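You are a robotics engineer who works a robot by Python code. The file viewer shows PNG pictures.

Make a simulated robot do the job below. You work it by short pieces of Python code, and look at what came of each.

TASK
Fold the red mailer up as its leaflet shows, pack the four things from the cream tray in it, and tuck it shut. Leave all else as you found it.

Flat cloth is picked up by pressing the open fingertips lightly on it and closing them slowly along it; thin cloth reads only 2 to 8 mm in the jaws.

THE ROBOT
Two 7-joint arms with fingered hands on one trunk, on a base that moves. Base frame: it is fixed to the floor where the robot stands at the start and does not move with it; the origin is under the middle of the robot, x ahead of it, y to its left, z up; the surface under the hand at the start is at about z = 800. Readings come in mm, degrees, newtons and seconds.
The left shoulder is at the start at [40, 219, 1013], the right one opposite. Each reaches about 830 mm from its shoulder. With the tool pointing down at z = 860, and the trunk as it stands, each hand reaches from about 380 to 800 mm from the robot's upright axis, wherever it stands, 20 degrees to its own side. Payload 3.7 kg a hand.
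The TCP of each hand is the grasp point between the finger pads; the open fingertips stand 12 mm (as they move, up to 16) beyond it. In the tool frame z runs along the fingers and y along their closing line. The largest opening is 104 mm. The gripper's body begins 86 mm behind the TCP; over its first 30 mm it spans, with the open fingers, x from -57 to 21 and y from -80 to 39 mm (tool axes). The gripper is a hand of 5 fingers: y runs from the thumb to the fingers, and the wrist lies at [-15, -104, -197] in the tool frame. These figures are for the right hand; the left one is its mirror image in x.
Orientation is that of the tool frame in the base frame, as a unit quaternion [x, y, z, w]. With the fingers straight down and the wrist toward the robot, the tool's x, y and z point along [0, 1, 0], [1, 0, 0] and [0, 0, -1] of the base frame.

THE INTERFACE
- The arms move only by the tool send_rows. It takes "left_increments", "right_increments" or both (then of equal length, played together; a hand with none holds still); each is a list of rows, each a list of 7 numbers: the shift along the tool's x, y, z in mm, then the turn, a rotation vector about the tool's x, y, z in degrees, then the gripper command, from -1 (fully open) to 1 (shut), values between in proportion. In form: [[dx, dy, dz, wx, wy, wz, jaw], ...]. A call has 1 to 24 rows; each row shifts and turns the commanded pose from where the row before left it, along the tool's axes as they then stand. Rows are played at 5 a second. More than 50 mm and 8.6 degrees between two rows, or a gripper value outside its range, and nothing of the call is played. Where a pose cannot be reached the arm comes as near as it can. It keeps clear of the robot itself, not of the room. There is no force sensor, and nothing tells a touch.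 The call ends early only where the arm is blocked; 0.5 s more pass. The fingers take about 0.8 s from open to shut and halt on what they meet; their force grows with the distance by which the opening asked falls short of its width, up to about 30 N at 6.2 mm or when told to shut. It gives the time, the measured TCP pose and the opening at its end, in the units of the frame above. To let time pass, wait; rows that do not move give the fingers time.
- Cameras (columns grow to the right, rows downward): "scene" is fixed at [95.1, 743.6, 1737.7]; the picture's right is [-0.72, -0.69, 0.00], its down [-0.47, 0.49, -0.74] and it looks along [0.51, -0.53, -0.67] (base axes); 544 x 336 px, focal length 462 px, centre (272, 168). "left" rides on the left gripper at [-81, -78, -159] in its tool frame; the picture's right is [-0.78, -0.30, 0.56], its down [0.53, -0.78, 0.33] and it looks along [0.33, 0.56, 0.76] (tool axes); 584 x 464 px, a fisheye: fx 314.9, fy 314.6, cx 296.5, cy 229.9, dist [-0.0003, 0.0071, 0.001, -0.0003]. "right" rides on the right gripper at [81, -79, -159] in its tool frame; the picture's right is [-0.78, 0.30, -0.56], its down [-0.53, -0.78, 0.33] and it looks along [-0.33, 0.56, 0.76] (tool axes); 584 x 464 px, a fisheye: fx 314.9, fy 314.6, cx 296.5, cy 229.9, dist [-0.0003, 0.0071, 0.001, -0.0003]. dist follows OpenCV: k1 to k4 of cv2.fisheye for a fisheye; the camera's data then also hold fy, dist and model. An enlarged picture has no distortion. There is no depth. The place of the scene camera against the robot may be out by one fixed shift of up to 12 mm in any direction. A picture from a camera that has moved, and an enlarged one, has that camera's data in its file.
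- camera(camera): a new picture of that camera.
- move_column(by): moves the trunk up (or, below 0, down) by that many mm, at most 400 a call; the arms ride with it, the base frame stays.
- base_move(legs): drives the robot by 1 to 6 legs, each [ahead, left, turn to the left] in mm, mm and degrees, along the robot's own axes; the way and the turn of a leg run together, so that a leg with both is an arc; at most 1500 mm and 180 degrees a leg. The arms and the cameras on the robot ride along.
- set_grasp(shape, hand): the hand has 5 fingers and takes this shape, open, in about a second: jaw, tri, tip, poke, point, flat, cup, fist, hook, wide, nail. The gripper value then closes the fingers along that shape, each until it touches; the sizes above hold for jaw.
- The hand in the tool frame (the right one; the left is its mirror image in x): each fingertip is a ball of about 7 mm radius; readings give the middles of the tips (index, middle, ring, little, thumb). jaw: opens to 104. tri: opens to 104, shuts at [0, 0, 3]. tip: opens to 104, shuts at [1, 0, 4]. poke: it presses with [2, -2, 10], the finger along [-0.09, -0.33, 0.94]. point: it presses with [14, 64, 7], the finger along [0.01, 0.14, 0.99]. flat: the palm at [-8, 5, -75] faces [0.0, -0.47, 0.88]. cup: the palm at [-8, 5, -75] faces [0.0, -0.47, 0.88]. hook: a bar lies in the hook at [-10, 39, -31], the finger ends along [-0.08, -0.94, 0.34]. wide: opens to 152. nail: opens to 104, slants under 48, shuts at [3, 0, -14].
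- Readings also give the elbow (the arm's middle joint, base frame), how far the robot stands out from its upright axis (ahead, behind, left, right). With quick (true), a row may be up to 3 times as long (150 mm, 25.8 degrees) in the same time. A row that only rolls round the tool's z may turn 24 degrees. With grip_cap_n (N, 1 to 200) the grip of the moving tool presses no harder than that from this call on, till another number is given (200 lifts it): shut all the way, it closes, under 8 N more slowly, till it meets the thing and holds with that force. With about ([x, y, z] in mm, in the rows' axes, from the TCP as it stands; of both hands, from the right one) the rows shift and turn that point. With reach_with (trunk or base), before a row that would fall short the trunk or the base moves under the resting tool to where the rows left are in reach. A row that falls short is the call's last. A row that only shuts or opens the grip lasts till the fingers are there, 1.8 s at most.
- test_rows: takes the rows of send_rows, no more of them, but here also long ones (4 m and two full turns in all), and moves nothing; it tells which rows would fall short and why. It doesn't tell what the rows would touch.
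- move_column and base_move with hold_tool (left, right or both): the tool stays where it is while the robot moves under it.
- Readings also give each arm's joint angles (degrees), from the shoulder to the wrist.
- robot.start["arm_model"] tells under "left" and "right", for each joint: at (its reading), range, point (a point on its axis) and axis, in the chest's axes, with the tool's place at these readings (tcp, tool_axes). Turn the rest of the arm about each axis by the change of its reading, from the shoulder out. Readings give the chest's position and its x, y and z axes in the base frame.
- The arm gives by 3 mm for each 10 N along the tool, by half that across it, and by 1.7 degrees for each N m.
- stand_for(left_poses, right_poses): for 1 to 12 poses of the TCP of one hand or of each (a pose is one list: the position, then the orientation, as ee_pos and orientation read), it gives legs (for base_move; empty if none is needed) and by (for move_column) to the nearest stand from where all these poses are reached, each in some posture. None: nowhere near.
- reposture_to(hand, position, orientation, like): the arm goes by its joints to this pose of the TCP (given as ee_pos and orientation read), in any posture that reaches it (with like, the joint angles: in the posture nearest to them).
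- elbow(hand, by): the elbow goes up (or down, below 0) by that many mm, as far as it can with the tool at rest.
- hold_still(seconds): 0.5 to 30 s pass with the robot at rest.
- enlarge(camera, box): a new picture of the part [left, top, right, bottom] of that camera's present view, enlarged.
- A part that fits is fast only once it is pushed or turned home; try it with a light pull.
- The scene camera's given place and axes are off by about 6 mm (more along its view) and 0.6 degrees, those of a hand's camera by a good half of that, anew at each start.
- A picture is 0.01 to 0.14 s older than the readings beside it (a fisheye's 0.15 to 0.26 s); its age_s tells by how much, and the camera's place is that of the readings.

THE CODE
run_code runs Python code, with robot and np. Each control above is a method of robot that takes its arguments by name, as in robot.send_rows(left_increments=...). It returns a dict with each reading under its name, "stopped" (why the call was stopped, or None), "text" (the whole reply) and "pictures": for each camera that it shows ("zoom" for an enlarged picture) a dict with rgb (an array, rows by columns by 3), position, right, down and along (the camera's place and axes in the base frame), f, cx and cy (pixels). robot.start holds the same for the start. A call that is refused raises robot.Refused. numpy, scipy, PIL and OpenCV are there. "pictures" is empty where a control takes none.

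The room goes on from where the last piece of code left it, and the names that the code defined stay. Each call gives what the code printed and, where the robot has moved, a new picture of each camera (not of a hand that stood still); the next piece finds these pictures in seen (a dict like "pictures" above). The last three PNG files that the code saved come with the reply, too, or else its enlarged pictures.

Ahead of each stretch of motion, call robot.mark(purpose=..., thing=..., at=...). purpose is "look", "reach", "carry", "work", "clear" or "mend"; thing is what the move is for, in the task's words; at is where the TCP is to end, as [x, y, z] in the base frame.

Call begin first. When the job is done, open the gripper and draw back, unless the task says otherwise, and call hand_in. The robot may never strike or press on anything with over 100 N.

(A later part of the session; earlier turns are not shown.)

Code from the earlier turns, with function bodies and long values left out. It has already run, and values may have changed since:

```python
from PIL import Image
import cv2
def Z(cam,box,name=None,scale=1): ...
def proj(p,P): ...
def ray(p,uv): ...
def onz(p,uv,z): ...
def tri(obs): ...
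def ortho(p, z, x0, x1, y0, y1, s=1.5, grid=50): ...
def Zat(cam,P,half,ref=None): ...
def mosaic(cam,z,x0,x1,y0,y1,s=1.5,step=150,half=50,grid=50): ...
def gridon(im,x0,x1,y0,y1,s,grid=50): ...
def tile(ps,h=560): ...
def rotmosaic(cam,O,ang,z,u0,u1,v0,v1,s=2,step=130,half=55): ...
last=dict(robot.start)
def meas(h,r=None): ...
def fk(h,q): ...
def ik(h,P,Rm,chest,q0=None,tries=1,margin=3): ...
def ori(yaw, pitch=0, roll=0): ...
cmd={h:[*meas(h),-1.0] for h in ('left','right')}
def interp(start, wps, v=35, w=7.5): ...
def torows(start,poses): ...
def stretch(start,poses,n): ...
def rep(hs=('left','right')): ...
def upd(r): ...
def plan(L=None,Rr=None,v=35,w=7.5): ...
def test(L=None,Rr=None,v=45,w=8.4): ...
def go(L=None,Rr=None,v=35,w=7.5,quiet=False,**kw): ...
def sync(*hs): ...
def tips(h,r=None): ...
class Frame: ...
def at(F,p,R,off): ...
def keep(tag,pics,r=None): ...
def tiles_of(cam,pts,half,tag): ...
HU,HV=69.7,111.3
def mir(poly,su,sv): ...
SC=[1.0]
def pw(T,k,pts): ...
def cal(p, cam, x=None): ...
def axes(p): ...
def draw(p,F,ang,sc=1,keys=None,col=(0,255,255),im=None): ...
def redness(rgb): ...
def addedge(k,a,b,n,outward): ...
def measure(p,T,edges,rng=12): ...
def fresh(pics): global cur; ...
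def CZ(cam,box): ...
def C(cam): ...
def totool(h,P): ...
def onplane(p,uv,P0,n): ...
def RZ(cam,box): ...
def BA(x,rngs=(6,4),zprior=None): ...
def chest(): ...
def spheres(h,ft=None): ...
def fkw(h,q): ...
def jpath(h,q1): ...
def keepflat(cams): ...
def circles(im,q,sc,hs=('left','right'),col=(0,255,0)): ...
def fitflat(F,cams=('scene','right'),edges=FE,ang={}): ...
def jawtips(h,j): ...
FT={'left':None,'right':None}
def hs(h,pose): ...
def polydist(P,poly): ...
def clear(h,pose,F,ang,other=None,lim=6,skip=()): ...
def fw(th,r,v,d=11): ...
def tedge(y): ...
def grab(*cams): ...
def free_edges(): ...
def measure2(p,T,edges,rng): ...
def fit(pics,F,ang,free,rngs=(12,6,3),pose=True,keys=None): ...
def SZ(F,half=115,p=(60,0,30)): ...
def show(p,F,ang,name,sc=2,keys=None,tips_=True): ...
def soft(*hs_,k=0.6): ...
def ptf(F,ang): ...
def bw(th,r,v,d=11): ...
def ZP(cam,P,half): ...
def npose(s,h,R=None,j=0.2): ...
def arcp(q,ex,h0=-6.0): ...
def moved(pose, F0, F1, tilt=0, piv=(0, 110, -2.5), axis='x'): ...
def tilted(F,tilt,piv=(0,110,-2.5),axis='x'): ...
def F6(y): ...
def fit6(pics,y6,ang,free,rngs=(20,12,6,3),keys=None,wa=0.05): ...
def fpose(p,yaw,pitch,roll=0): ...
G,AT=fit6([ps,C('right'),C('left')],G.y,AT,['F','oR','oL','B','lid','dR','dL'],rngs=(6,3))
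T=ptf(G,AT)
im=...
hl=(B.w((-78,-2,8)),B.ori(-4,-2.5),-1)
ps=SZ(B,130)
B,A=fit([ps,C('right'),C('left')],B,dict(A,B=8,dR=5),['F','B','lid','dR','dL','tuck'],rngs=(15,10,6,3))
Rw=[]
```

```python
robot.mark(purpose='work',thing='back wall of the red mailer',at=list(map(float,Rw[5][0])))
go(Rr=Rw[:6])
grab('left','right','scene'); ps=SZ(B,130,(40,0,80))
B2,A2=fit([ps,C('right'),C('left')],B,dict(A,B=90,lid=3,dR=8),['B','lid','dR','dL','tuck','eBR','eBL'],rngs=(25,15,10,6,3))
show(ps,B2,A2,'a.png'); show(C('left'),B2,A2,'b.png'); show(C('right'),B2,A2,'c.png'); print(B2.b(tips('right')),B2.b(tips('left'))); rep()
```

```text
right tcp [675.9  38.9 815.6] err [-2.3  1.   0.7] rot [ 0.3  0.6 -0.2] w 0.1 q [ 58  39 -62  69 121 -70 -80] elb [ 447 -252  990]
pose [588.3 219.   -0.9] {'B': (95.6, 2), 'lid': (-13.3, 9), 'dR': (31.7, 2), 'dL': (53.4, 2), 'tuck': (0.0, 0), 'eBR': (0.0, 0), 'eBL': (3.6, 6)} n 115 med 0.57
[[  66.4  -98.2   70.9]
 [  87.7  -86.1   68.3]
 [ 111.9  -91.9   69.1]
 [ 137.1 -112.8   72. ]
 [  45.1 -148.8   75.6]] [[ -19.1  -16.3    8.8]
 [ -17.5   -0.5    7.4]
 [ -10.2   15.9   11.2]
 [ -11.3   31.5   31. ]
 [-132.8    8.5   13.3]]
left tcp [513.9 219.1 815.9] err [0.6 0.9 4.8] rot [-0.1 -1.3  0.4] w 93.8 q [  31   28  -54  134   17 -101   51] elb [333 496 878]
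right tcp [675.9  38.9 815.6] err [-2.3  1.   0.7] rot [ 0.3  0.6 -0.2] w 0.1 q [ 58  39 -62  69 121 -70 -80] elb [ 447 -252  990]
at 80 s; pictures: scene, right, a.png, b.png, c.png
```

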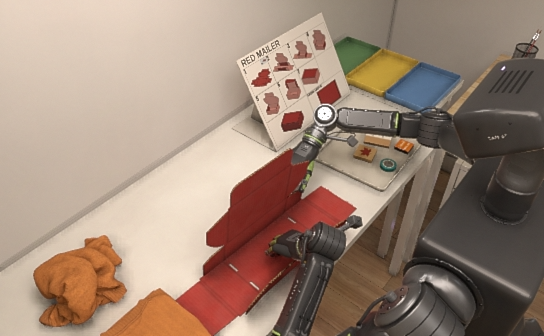

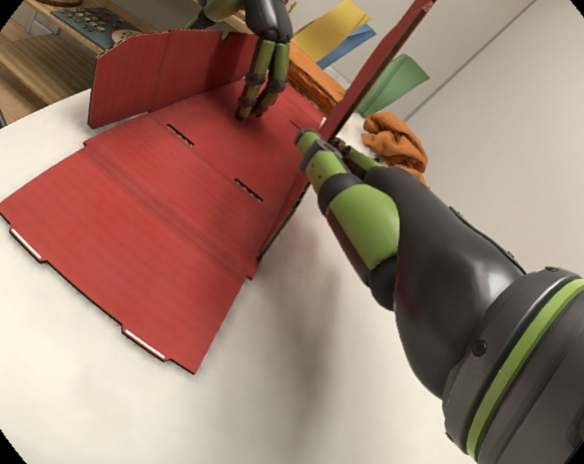

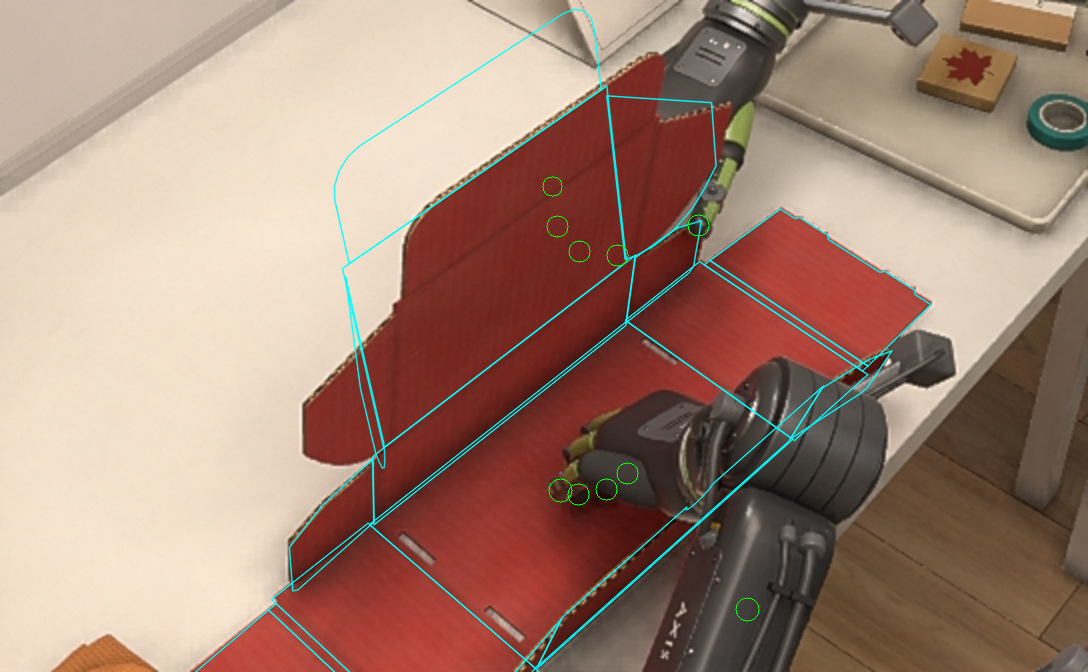

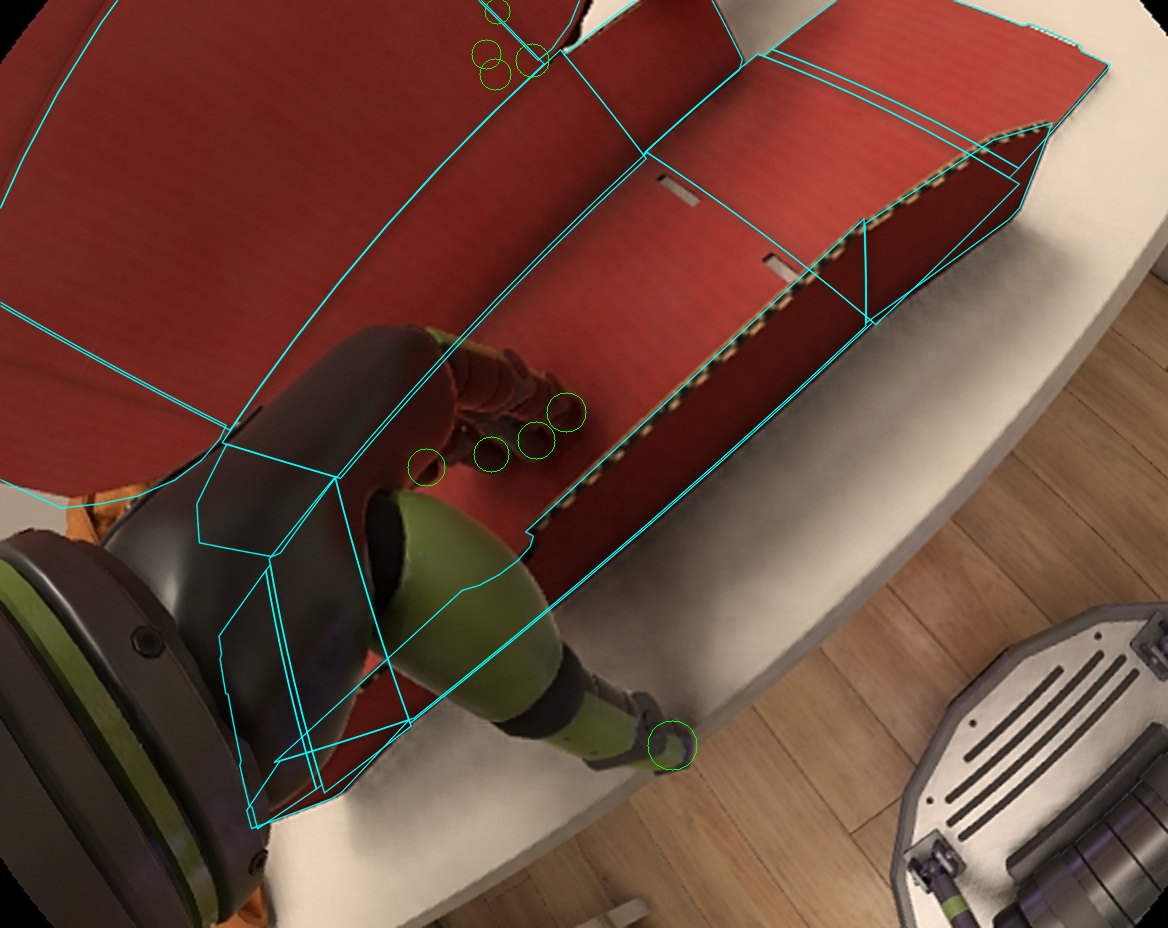

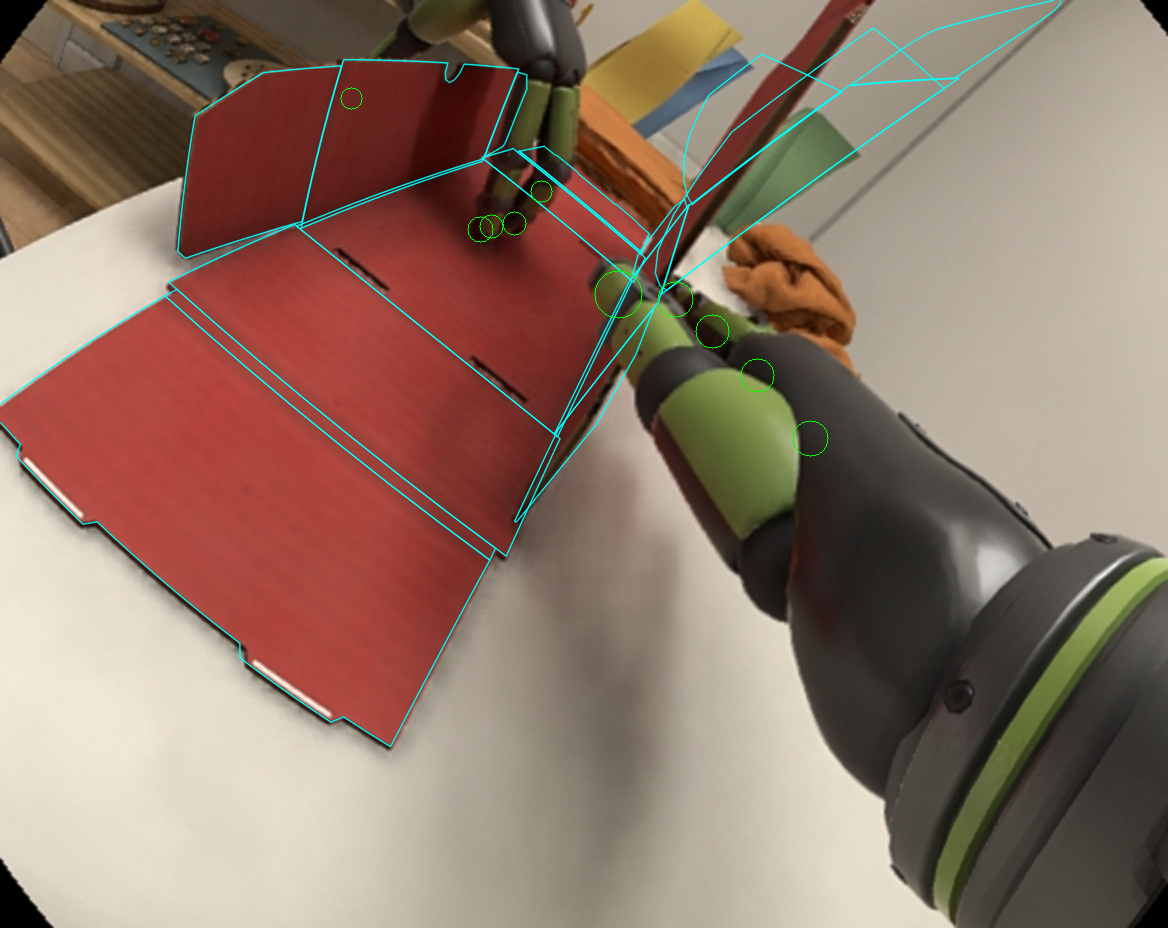

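```python
B,A=fit([ps,C('right'),C('left')],B2,dict(A,B=96,lid=11,dR=6,dL=0,tuck=0,eBR=0,eBL=0),['B','lid','dR','eBR'],rngs=(10,6,3))
Rw=[]
for th,r_,v_,yw,pt,d in [(102,63,-96,100,19,9.5),(114,59,-95,101,18,9.5),(126,57,-95,101,16,9.5),(136,56,-95,101,14,9.5)]:
    pose=fpose(bw(th,r_,v_,d),yw,pt); Rw.append(pose+(2,)); a=dict(A,B=th,lid=5)
    print(th,clear('right',pose,B,a,cmd['left'],lim=3),'|',clear('left',cmd['left'],B,a,skip=['floor','F'],lim=3))
robot.mark(purpose='work',thing='back wall of the red mailer',at=list(map(float,Rw[-1][0])))
go(Rr=Rw)
grab('left','right','scene'); ps=SZ(B,130,(0,0,60))
B2,A2=fit([ps,C('right'),C('left')],B,dict(A,B=134,lid=0),['B','lid','dR','eBR','eBL'],rngs=(15,10,6,3))
show(ps,B2,A2,'a.png'); show(C('right'),B2,A2,'c.png'); print(B2.b(tips('right')),B2.b(tips('left'))); rep()
```

```text
pose [588.3 218.   -0.8] {'B': (98.8, 0), 'lid': (-0.9, 0), 'dR': (6.0, 5), 'eBR': (0.9, 5)} n 135 med 0.52
102 B/index0:1 | table/middle10:-2
114 B/index0:1 eBR/thumb41:2 | table/middle10:-2
126 B/index0:1 eBR/thumb41:3 | table/middle10:-2
136 B/index0:1 | lid/wrist65:-13 tuck/wrist66:-34 table/middle10:-2
right tcp [647.6  38.8 803.8] err [-1.5  0.2  2.8] rot [ 0.3  0.1 -0.1] w 0.1 q [ 58  41 -65  78 116 -68 -76] elb [ 442 -264  993]
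pose [588.  218.5  -0.9] {'B': (132.1, 14), 'lid': (-1.0, 0), 'dR': (-3.5, 1), 'eBR': (0.9, 0), 'eBL': (-3.6, 9)} n 154 med 0.56
[[  34.2  -95.4   47.9]
 [  53.6  -81.2   46.6]
 [  78.   -85.6   48.6]
 [ 104.1 -104.7   54.3]
 [  13.9 -144.9   59.2]] [[ -18.6  -15.1    8.3]
 [ -12.5    1.6    8.1]
 [  -9.7   17.1   10.6]
 [ -10.7   32.8   30.4]
 [-132.3   10.    13.1]]
left tcp [514.1 220.  815.6] err [0.8 1.8 4.5] rot [-0.3 -1.1  0.3] w 94.6 q [  31   28  -54  134   17 -100   51] elb [328 495 878]
right tcp [647.6  38.8 803.8] err [-1.5  0.2  2.8] rot [ 0.3  0.1 -0.1] w 0.1 q [ 58  41 -65  78 116 -68 -76] elb [ 442 -264  993]
at 83 s; pictures: scene, right, a.png, c.png
```

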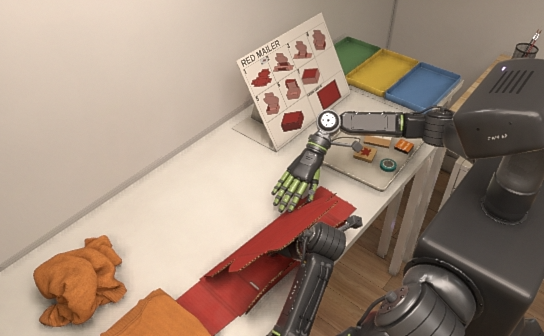

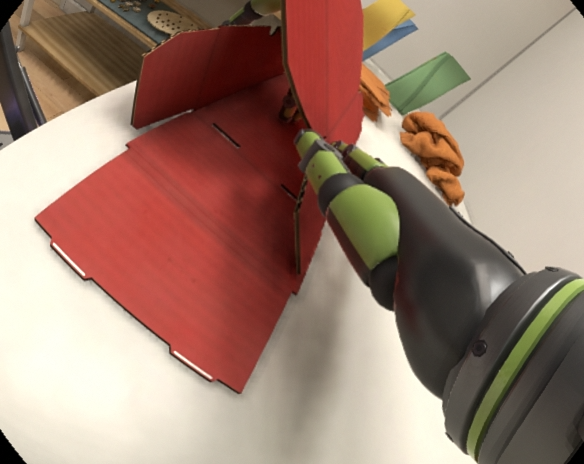

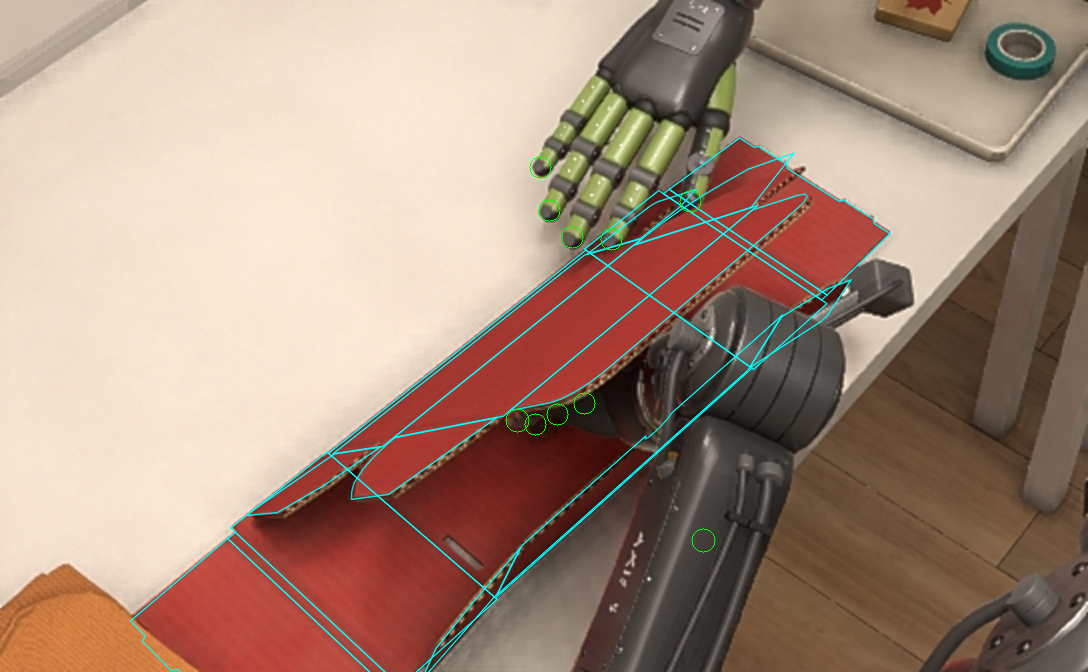

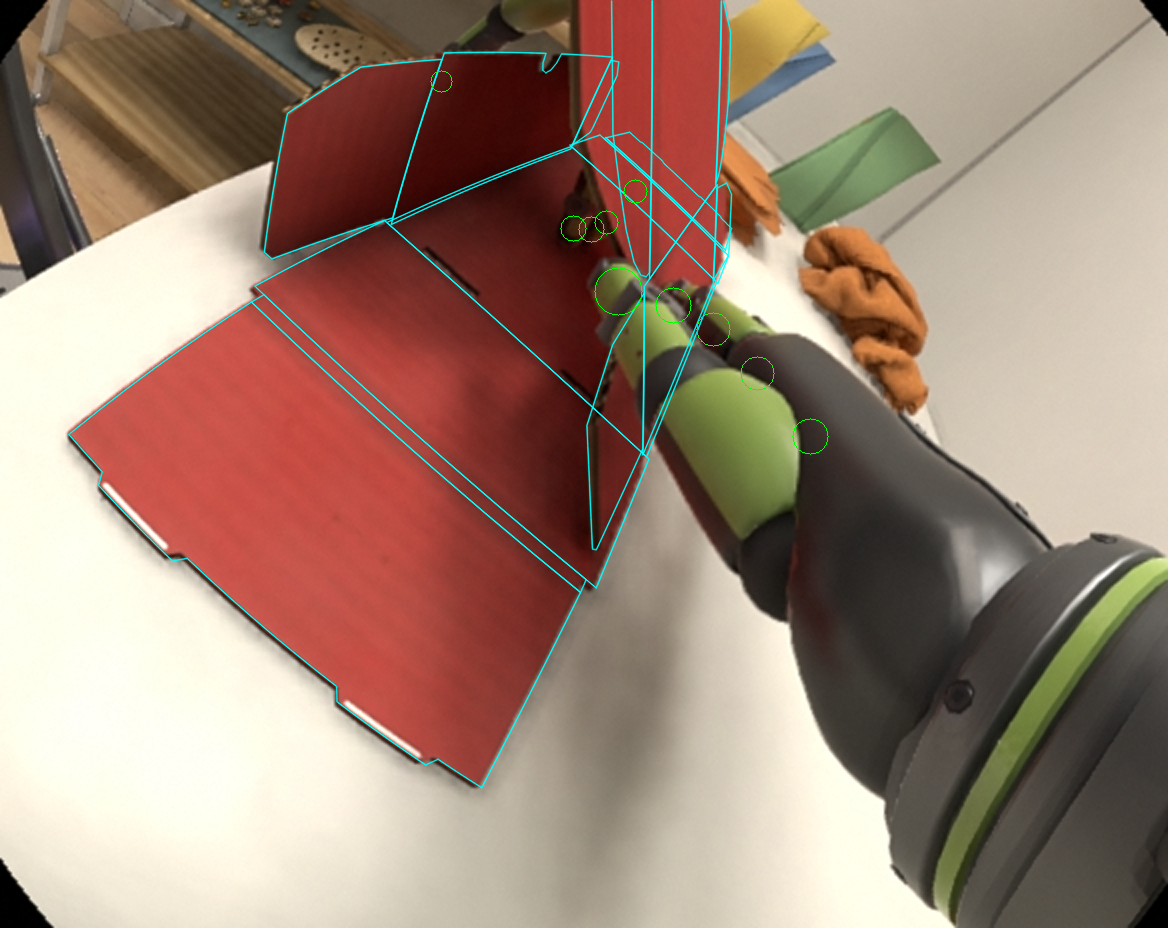

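```python
B=B2
go(Rr=[fpose(bw(146,55,-95,9.5),101,13)+(2,)])
grab('right','scene'); ps=SZ(B,130,(0,0,60))
B2,A2=fit([ps,C('right')],B,dict(A,B=140,lid=-8,dR=8),['B','lid','eBR','eBL'],rngs=(10,6,3))
show(C('right'),B2,A2,'c.png')
upd(robot.hold_still(seconds=8))
Rw=[fpose(bw(th,r_,v_,d),yw,pt)+(2,) for th,r_,v_,yw,pt,d in [(126,57,-95,101,16,9.5),(104,62,-96,101,19,10),(84,68,-100,101,21,11),(62,72,-108,101,23,14)]]
robot.mark(purpose='clear',thing='back wall of the red mailer',at=list(map(float,Rw[-1][0])))
go(Rr=Rw)
grab('left','right','scene'); ps=SZ(B,130,(60,0,80))
B2,A2=fit([ps,C('right'),C('left')],B,dict(A,B=75,lid=0,dR=8),['B','lid'],rngs=(25,15,10,6,3))
B2,A2=fit([ps,C('right'),C('left')],B2,A2,['F','B','lid','dR','dL','tuck','eBR','eBL','eFR','eFL'],rngs=(6,3))
show(ps,B2,A2,'a.png'); show(C('right'),B2,A2,'b.png')
```

```text
right tcp [642.8  37.5 797. ] err [ 0.7 -0.9  1.6] rot [ 1.   0.2 -0.7] w 96.1 q [ 57  42 -65  79 115 -67 -75] elb [ 438 -270  990]
pose [588.1 218.3  -0.7] {'B': (135.8, 20), 'lid': (-4.8, 0), 'eBR': (0.9, 0), 'eBL': (-4.6, 9)} n 139 med 0.6
right tcp [725.3  31.9 798.5] err [-1.5 -1.1 -0.7] rot [-0.1  0.   0.2] w 0.0 q [ 62  25 -59  39 121 -83 -96] elb [ 486 -183  994]
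pose [588.1 217.9  -1.2] {'B': (65.6, 0), 'lid': (0.4, 11)} n 188 med 0.43
pose [588.2 217.7  -1.3] {'F': (72.1, 3), 'B': (65.5, 0), 'lid': (0.7, 11), 'dR': (6.2, 8), 'dL': (1.6, 33), 'tuck': (-0.2, 41), 'eBR': (-2.3, 8), 'eBL': (0.4, 11), 'eFR': (-6.3, 5), 'eFL': (-6.2, 3)} n 198 med 0.33
at 97 s; pictures: scene, right, c.png, a.png, b.png
```

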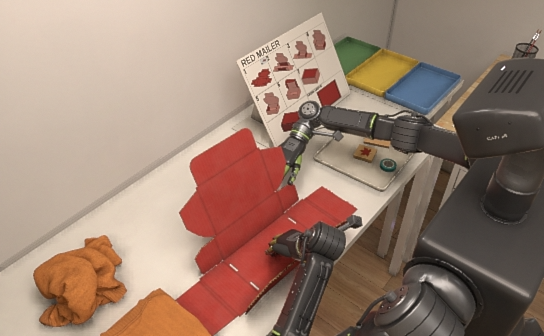

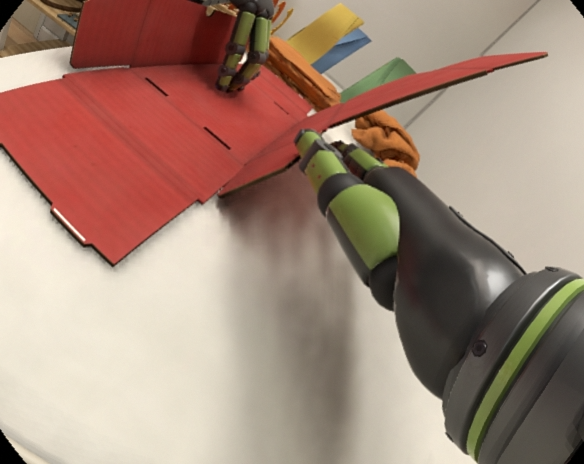

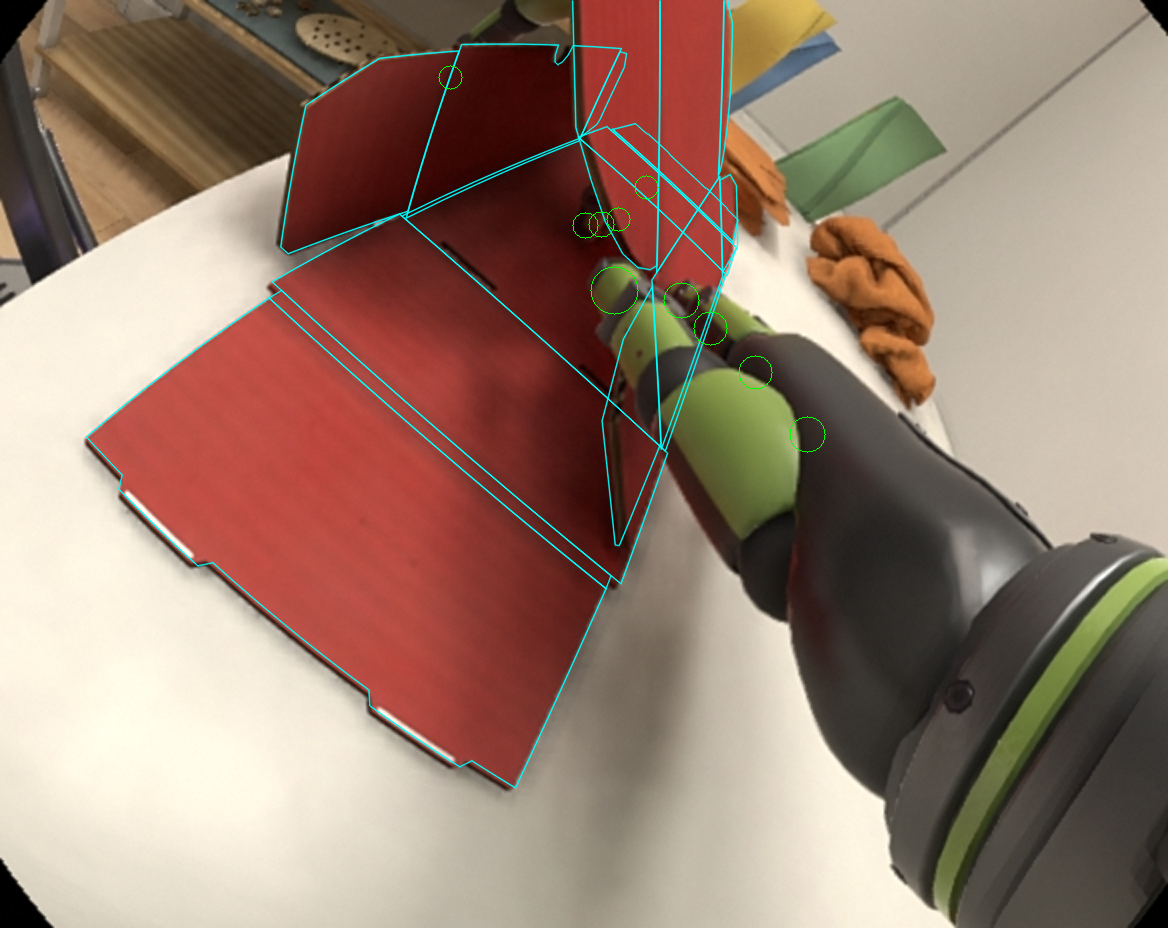

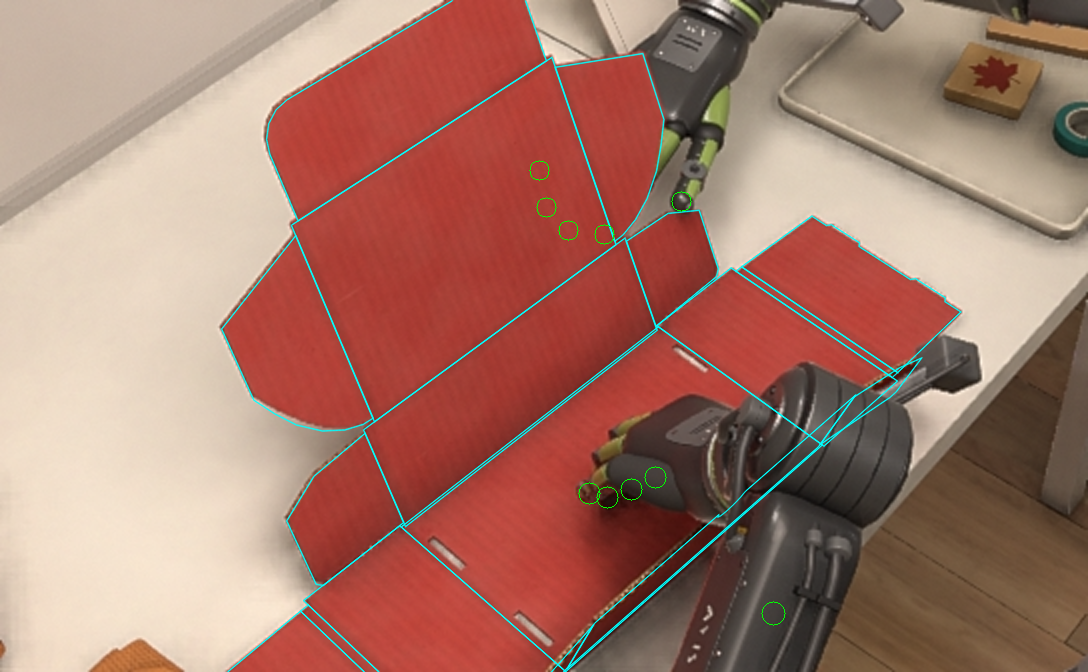

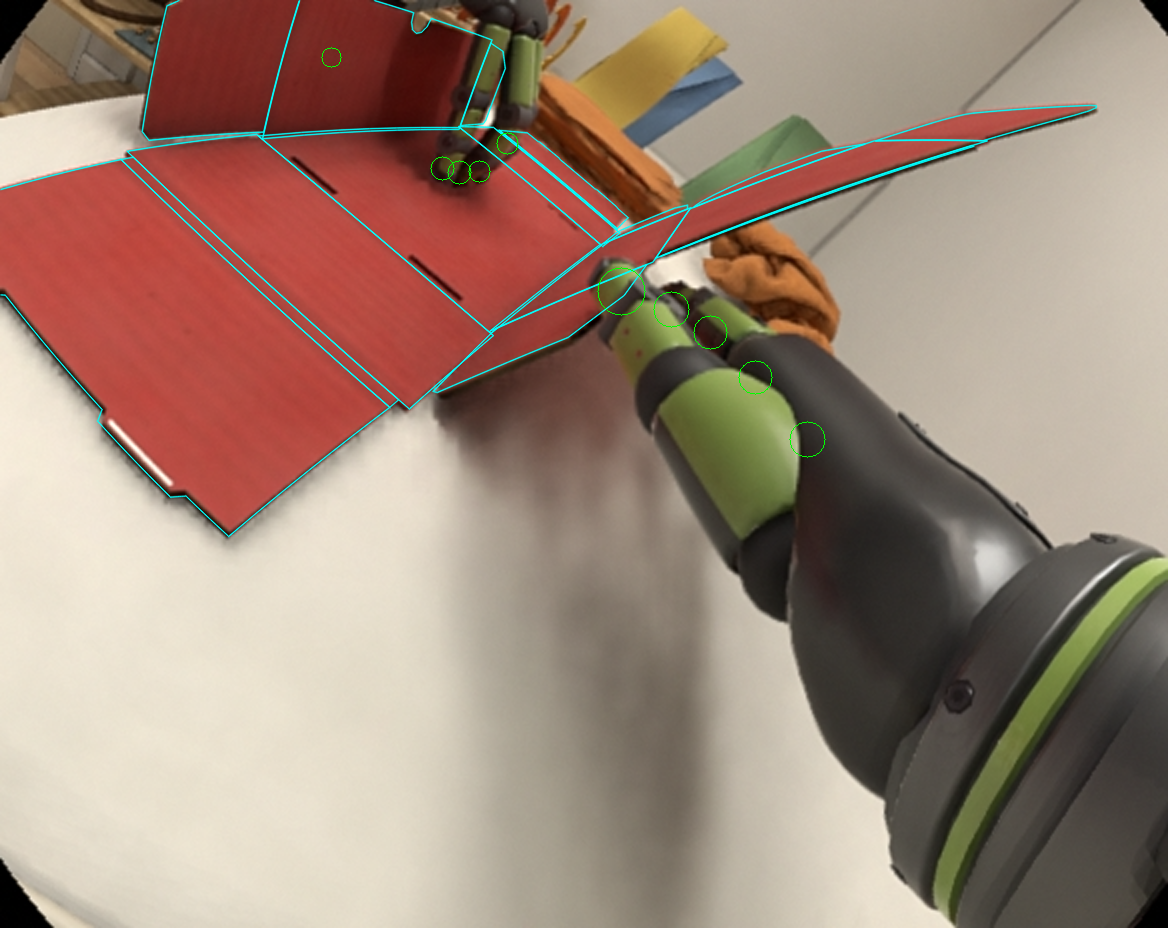

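```python
B,A=B2,A2; soft('right',k=0.6)
Rw=[fpose((122,-185,72),101,30)+(3,),(B.w((104,-215,48)),B.ori(103,50),-1.0)]
for p in interp(cmd['right'],Rw): print(clear('right',p,B,A,cmd['left'],lim=4),end=';')
r=test(Rr=Rw)
robot.mark(purpose='reach',thing='right back ear of the red mailer',at=list(map(float,Rw[-1][0])))
go(Rr=Rw)
r=upd(robot.set_grasp(shape='poke',hand='right')); print(np.array(last['right_fingertips']),last['right_grip_width'])
grab('left','right','scene'); print(np.array(last['right_fingertips']))
q=ZP('scene',meas('right')[0]+[0,-40,30],50); Image.fromarray(circles(cv2.resize(q['rgb'],None,fx=2,fy=2,interpolation=cv2.INTER_CUBIC),q,2)).save('a.png')
```

```text
;;;;dR/middle10:-4;dR/ring20:-4;every row is in reach
right fingertips at the last pose, as now bent (base frame): [[666.0, 41.0, 939.0], [686.0, 55.0, 944.0], [710.0, 51.0, 941.0], [737.0, 33.0, 932.0], [647.0, -7.0, 923.0]]
t: 100.3
left_ee_pos: [514.9, 218.2, 815.1]
left_orientation: [0.77, 0.638, -0.007, -0.008]
left_grip_width: 94.8
left_shape: jaw
left_fingertips: [[-5.9, 57.2, 2.8], [11.2, 58.8, 3.5], [27.4, 60.6, 0.4], [42.6, 56.5, -19.3], [-0.2, -59.1, 0.8]]
left_joint angles: [30.7, 27.5, -54.3, 133.5, 16.8, -100.1, 51.1]
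left_elbow: [329.1, 496.7, 877.4]
right_ee_pos: [729.9, -33.3, 803.6]
right_orientation: [-0.082, 0.963, 0.257, -0.02]
right_grip_width: 0.0
right_shape: flat
right_fingertips: [[11.5, 96.0, -23.8], [-9.9, 105.8, -20.4], [-33.0, 97.6, -24.5], [-55.0, 76.0, -35.9], [40.6, 56.9, -48.1]]
right_joint angles: [69.0, 18.4, -55.7, 5.3, 122.5, -100.7, -114.6]
right_elbow: [504.5, -147.0, 1023.7]
right hand out of reach, approached as far as the arm can: row 3 (row 3: the arm is stretched; short by 5.0 mm and 0.0 degrees)
right joints allow a turn about the tool's z of: [0.0, 0.0]
trunk travel left (down, up): [-359.0, 112.0]
robot x, y, heading: [154.9, 129.9, 4.0]
stands out: [644.0, 369.0, 425.0, 442.0]
chest position: [157.7, 132.3, 1120.1]
chest axes: [[0.9975, 0.0701, -0.001], [-0.0701, 0.9975, 0.0002], [0.001, -0.0001, 1.0]]
right tcp [729.9 -33.3 803.6] err [ 42.7 -33.7 -47.5] rot [-19.7  -3.9  -2. ] w 0.0 q [  69   18  -56    5  122 -101 -115] elb [ 504 -147 1024]
[[  1.2   5.3   4.5]
 [ -8.9  -2.9 -42.9]
 [-24.8  -7.4 -50.2]
 [-37.1  -9.4 -55.3]
 [ 11.4   1.  -37.9]] 0.0
[[  1.2   5.3   4.5]
 [ -8.9  -2.9 -42.9]
 [-24.8  -7.4 -50.2]
 [-37.1  -9.4 -55.3]
 [ 11.4   1.  -37.9]]
at 101 s; pictures: scene, right, a.png
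```

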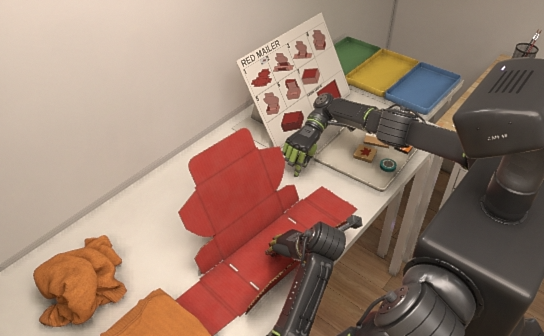

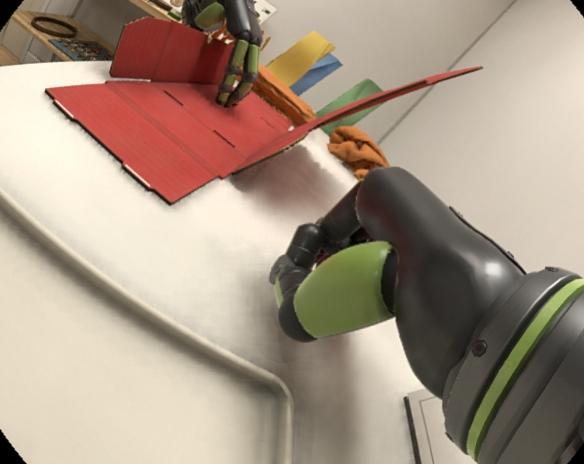

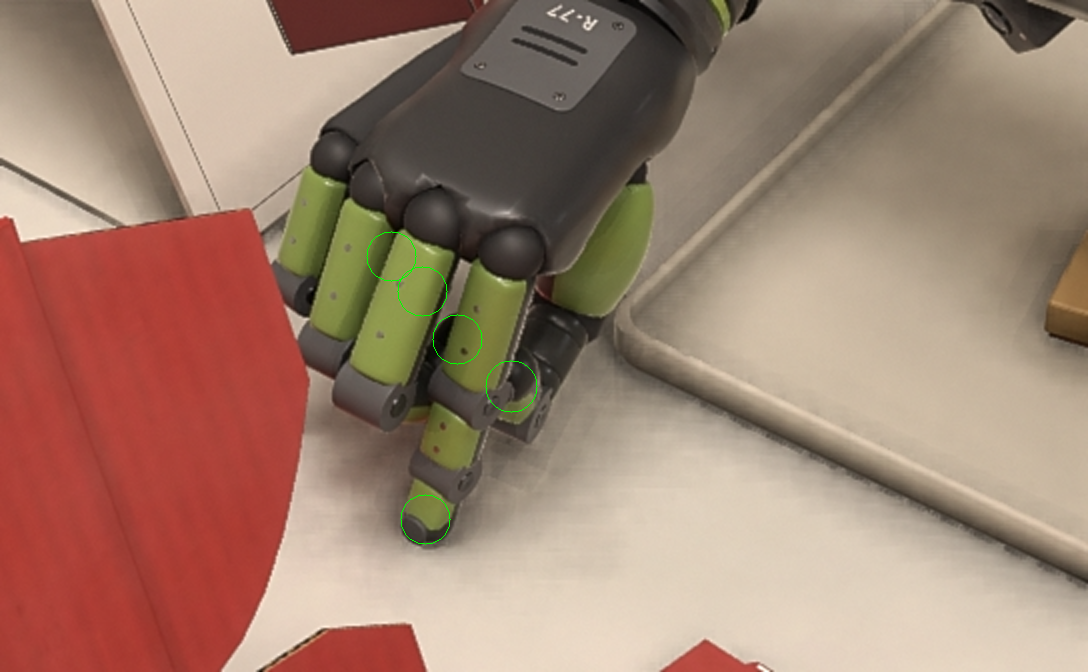

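```python
print(meas('right')[0],tips('right')[0],last['right_joint angles'])
sync('right'); FT['right']=lambda j:POKE
POKE=np.array([[1.2,5.3,4.5],[-8.9,-2.9,-42.9],[-24.8,-7.4,-50.2],[-37.1,-9.4,-55.3],[11.4,1,-37.9]])
class Halt(Exception): pass
def go(L=None,Rr=None,v=35,w=7.5,quiet=False,tol=12,**kw):
    P,n=plan(L,Rr,v,w); nc=int(np.ceil(n/24)); sz=int(np.ceil(n/nc))
    for i in range(0,n,sz):
        seg={h:x[i:i+sz] for h,x in P.items()}
        r=upd(robot.send_rows(**{h+'_increments':torows(cmd[h],x) for h,x in seg.items()},**kw))
        for h,x in seg.items(): cmd[h]=list(x[-1])
        lines=[l for l in r['text'].split('\n') if 'out of reach' in l or 'blocked' in l or 'short' in l]
        bad=r.get('stopped') or lines or any(np.linalg.norm(meas(h)[0]-cmd[h][0])>tol for h in seg)
        if bad:
            print(r['text']); rep(P.keys()); raise Halt('move ended early or off its aim')
    if not quiet: rep(P.keys())
    return r
def spheres(h,ft=None):
    sx=1 if h=='right' else -1
    ft=np.array(ft if ft is not None else last[h+'_fingertips'],float).copy(); ft[:,0]*=sx
    S=[]
    def chain(pts,rs,nm,n=3):
        for a,b,ra,rb in zip(pts[:-1],pts[1:],rs[:-1],rs[1:]):
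            for t in np.linspace(0,1,n+1)[:-1]: S.append((np.array(a)*(1-t)+np.array(b)*t,ra*(1-t)+rb*t,nm))
        S.append((np.array(pts[-1],float),rs[-1],nm))
    for i,nm in enumerate(['index','middle','ring','little']):
        t=ft[i]; m=np.array([[6,-11,-28,-44][i],[30,31,28,22][i],[-72,-70,-74,-80][i]],float); L=[83,90,85,72][i]
        d=np.linalg.norm(t-m)
        if d<55: chain([t,t+[0,8,17],m+[0,0,40-4*i],m],[7,8,9,11],nm); continue
        b=np.sqrt(max(L*L-d*d,0))/2*0.85; e=(t-m)/d; nrm=np.array([0,e[2],-e[1]])
        chain([t,t+(m-t)*0.22+nrm*b*0.6,t+(m-t)*0.52+nrm*b,m],[7,8,9,11],nm)
    t=ft[4]; m=np.array([3,-28,-95.]); d=np.linalg.norm(t-m); e=(t-m)/d; nrm=np.array([0,-e[2],e[1]]); b=np.sqrt(max(104**2-d*d,0))/2*0.8
    chain([t,t+(m-t)*0.22+nrm*b*0.6,t+(m-t)*0.5+nrm*b,t+(m-t)*0.75+nrm*b*0.5,m],[8,10,12,18,20],'thumb')
    for xx in(4,-18,-40): chain([(xx,18,-82),(xx*0.7-5,-30,-112)],[17,22],'palm')
    chain([(-15,-45,-118),(-15,-104,-197)],[36,48],'wrist')
    chain([(81,-79,-159),(30,-85,-170)],[22,12],'camera')
    P=np.array([s[0] for s in S]); P[:,0]*=sx
    return P,np.array([s[1] for s in S]),[s[2] for s in S]
PK=POKE[0]
def earpt(k,ang,a,r,d=9.5):
    s=1 if k[-1]=='L' else -1; su=1 if k[1]=='B' else -1
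    T=ptf(B,ang); return pw(T,k,np.array([[su*(HU+r/SC[0]),s*(109+a/SC[0]),-d]]))[0]
def ppose(h,P,yaw,pitch,roll=0):
    R=B.ori(yaw,pitch,roll); o=PK*([1,1,1] if h=='right' else [-1,1,1]); return (np.array(P)-R.apply(o),R,-1.0)
Rw=[]
for e,a_,r_,d,yw,pt in [(0,52,30,20,96,45),(20,50,28,9.5,95,45),(45,48,26,9.5,92,42),(70,48,25,9.5,88,38),(95,48,24,9.5,82,34),(118,48,24,9.5,74,30),(140,48,24,9.5,66,26),(160,48,24,9.5,60,24)]:
    a=dict(A,eBR=e); pose=ppose('right',earpt('eBR',a,a_,r_,d),yw,pt); Rw.append(pose+(2,)); print(e,B.b(pose[0]).round(),clear('right',pose,B,a,cmd['left'],lim=4))
up=(cmd['right'][0]+[-12,0,25],None,-1.0,1)
r=test(Rr=[up]+Rw)
robot.mark(purpose='reach',thing='right back ear of the red mailer',at=list(map(float,Rw[0][0])))
go(Rr=[up,Rw[0][:3]+(3,)])
```

```text
[730.1 -32.  805.4] [727.8 -25.5 804.1] [69.1, 18.4, -55.8, 5.5, 122.5, -100.7, -114.3]
0 [ 100. -166.   18.] eBR/index5:-3
20 [  74. -164.   28.] eBR/index4:-8
45 [  56. -154.   34.] eBR/index4:-6
70 [  42. -139.   39.] eBR/index4:-3
95 [  35. -119.   41.] eBR/index3:-0
118 [ 36. -99.  41.] eBR/index0:0
140 [ 43. -83.  38.] eBR/index0:0
160 [ 55. -72.  33.] eBR/index0:0
every row is in reach
right fingertips at the last pose, as now bent (base frame): [[639.0, 146.0, 832.0], [636.0, 120.0, 877.0], [646.0, 106.0, 882.0], [654.0, 96.0, 888.0], [625.0, 130.0, 871.0]]
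right tcp [682.6  47.7 819.5] err [-2.  -1.3 -1.3] rot [-0.1  0.1 -0.1] w 0.0 q [ 47  32 -48  54 136 -78 -97] elb [ 432 -228  945]
at 105 s; pictures: scene, right
```

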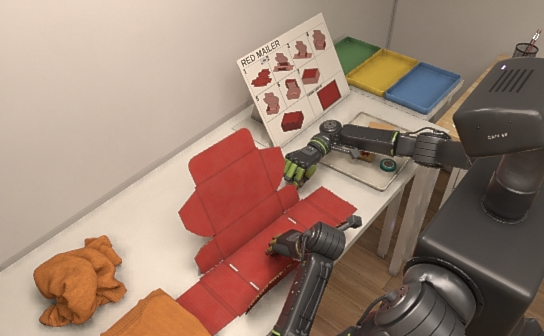

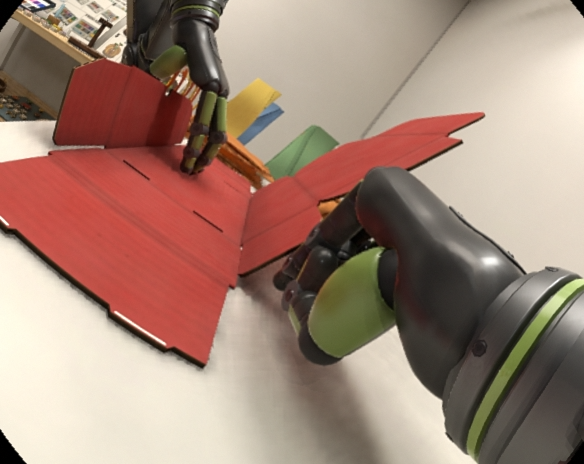

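```python
robot.mark(purpose='work',thing='right back ear of the red mailer',at=list(map(float,Rw[6][0])))
go(Rr=Rw[1:7])
def look(p=(40,0,60),half=110):
    global ps
    grab('left','right','scene'); ps=SZ(B,half,p); return [ps,C('right'),C('left')]
pics=look()
B2,A2=fit(pics,B,dict(A,eBR=140),['B','lid'],rngs=(15,10,6,3))
show(ps,B2,A2,'a.png'); show(C('left'),B2,A2,'b.png'); show(C('right'),B2,A2,'c.png'); print(np.array(last['right_fingertips'])[0])
```

```text
right tcp [628.7 134.3 841.6] err [-0.9  0.5  0.8] rot [-0.2 -0.1  0. ] w 0.0 q [ 58  47 -78 109  66 -23  -1] elb [ 421 -290 1002]
pose [588.1 217.7  -1.2] {'B': (67.9, 0), 'lid': (0.8, 1)} n 183 med 0.47
[2.  1.8 3.2]
at 109 s; pictures: scene, right, a.png, b.png, c.png
```

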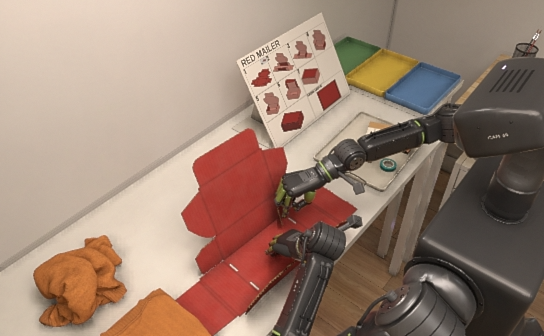

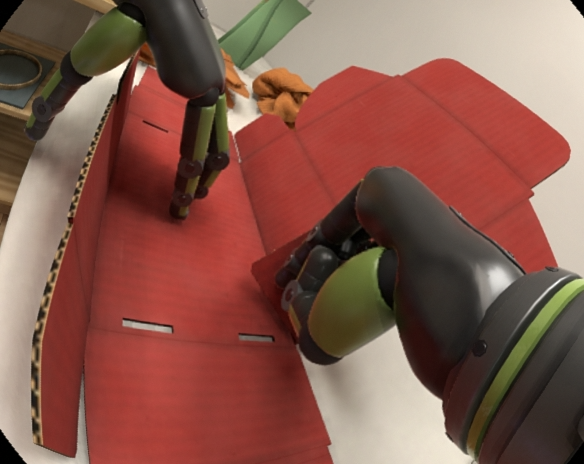

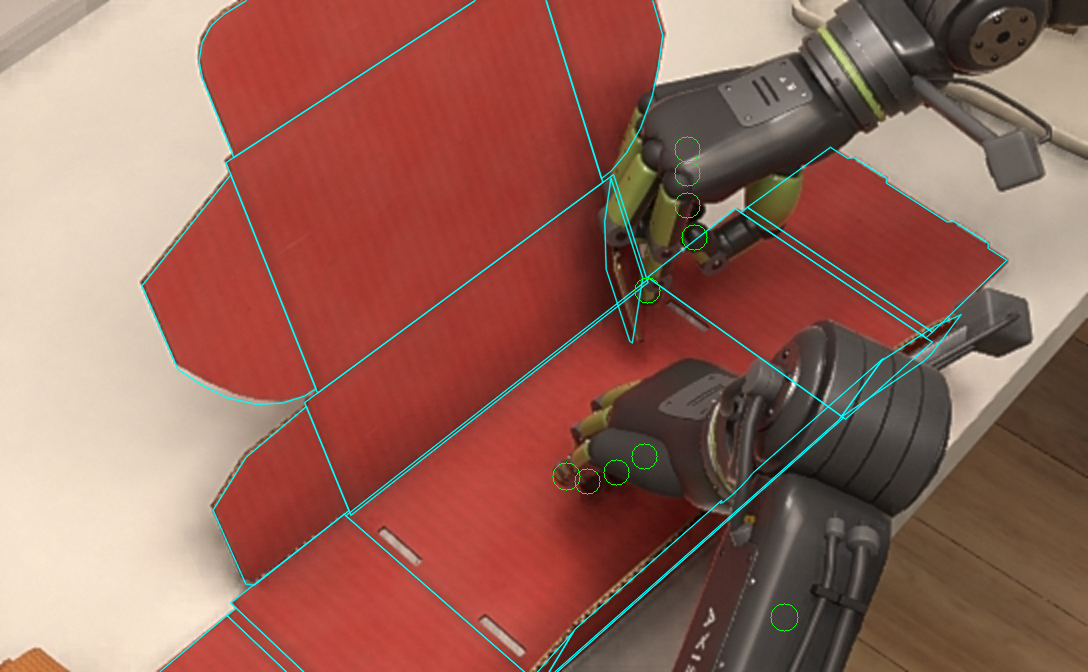

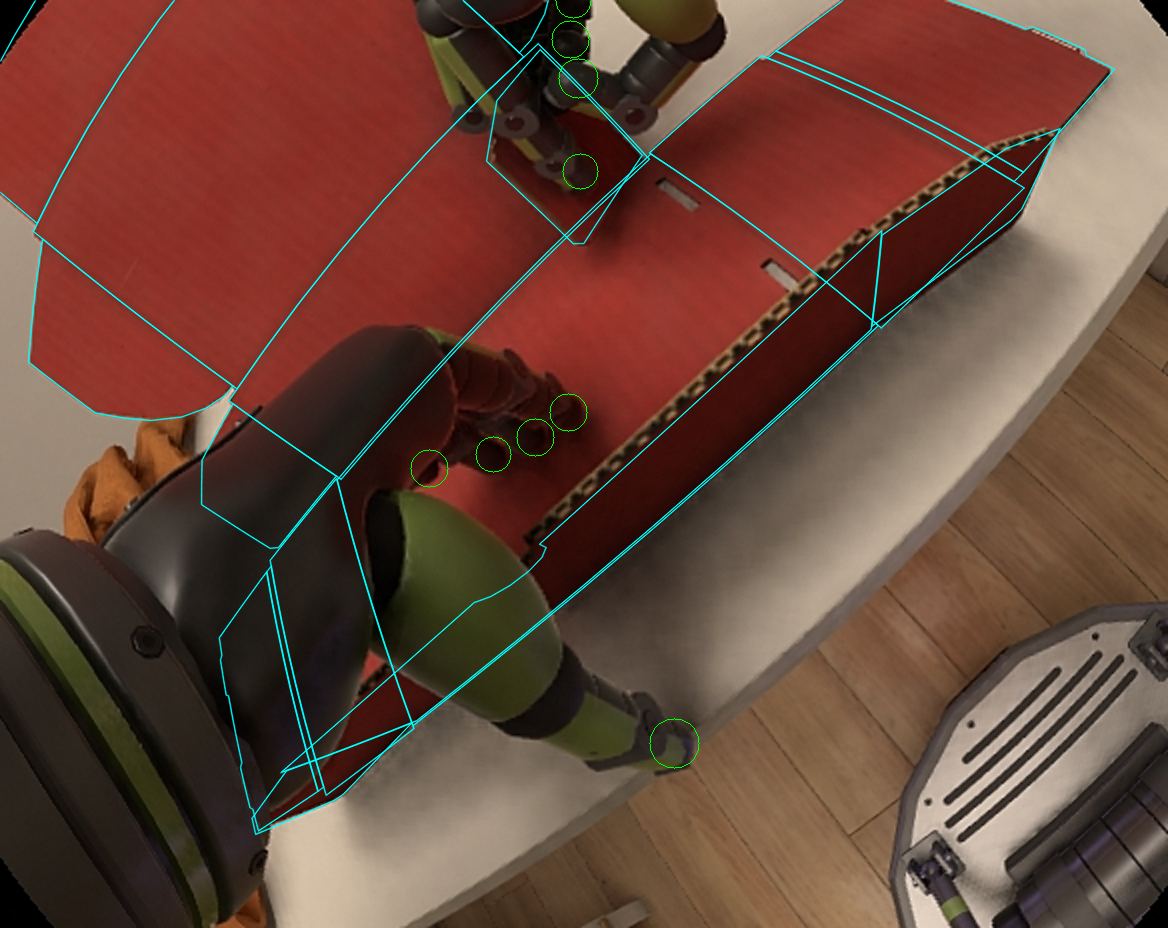

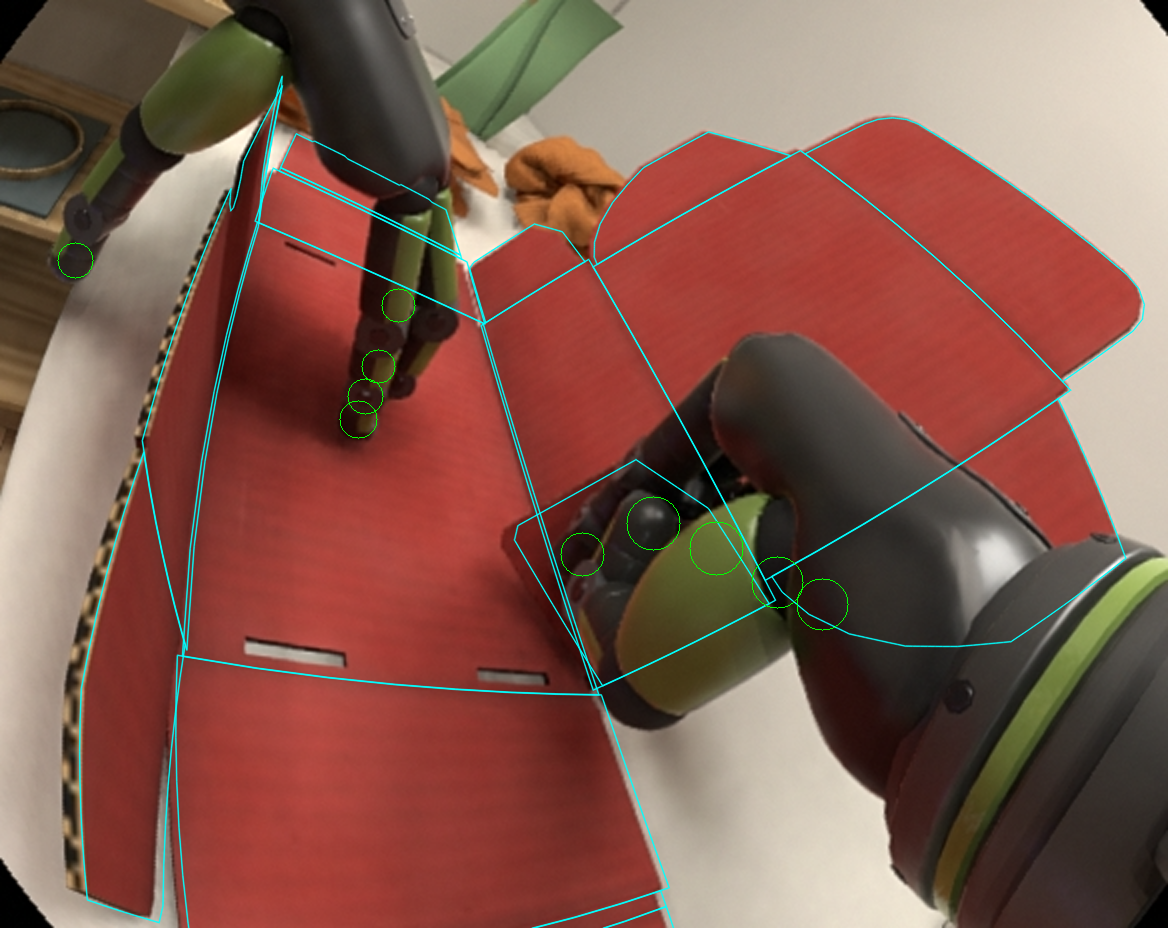

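```python
B,A=B2,dict(A2)
Rw=[]
for e,a_,r_,d,yw,pt in [(152,48,24,9.5,60,24),(166,48,24,9.5,54,22)]:
    a=dict(A,eBR=e); pose=ppose('right',earpt('eBR',a,a_,r_,d),yw,pt); Rw.append(pose+(2,)); print(e,B.b(pose[0]).round(),clear('right',pose,B,a,cmd['left'],lim=4))
go(Rr=Rw)
pics=look()
B2,A2=fit(pics,B,dict(A,eBR=160),['B','lid'],rngs=(25,15,10,6,3))
def multi(p,F,ang,k,vals,name,keys=None,sc=2):
    im=None
    for v_,col in zip(vals,[(0,255,255),(255,255,0),(0,255,0),(255,255,255)]): im=draw(p,F,dict(ang,**{k:v_}),sc,keys=keys or [k],col=col,im=im)
    Image.fromarray(im).save(name)
multi(ZP('left',B.w((50,-80,40)),80),B2,A2,'eBR',[138,160],'a.png'); multi(ZP('right',B.w((50,-80,30)),80),B2,A2,'eBR',[138,160],'b.png'); print(np.array(last['right_fingertips'])[0])
```

```text
152 [ 48. -76.  34.] eBR/index0:0
166 [ 57. -69.  31.] lid/little36:0 eBR/index0:-0 dR/little36:2
right tcp [642.4 146.5 833.5] err [-1.1 -0.9 -0.2] rot [-0.1  0.  -0. ] w 0.0 q [ 50  40 -68 111  40 -38  24] elb [ 419 -260  964]
pose [588.5 217.7  -1.1] {'B': (61.8, 0), 'lid': (0.4, 1)} n 171 med 0.57
[1.4 0.4 2.3]
at 115 s; pictures: scene, right, a.png, b.png
```

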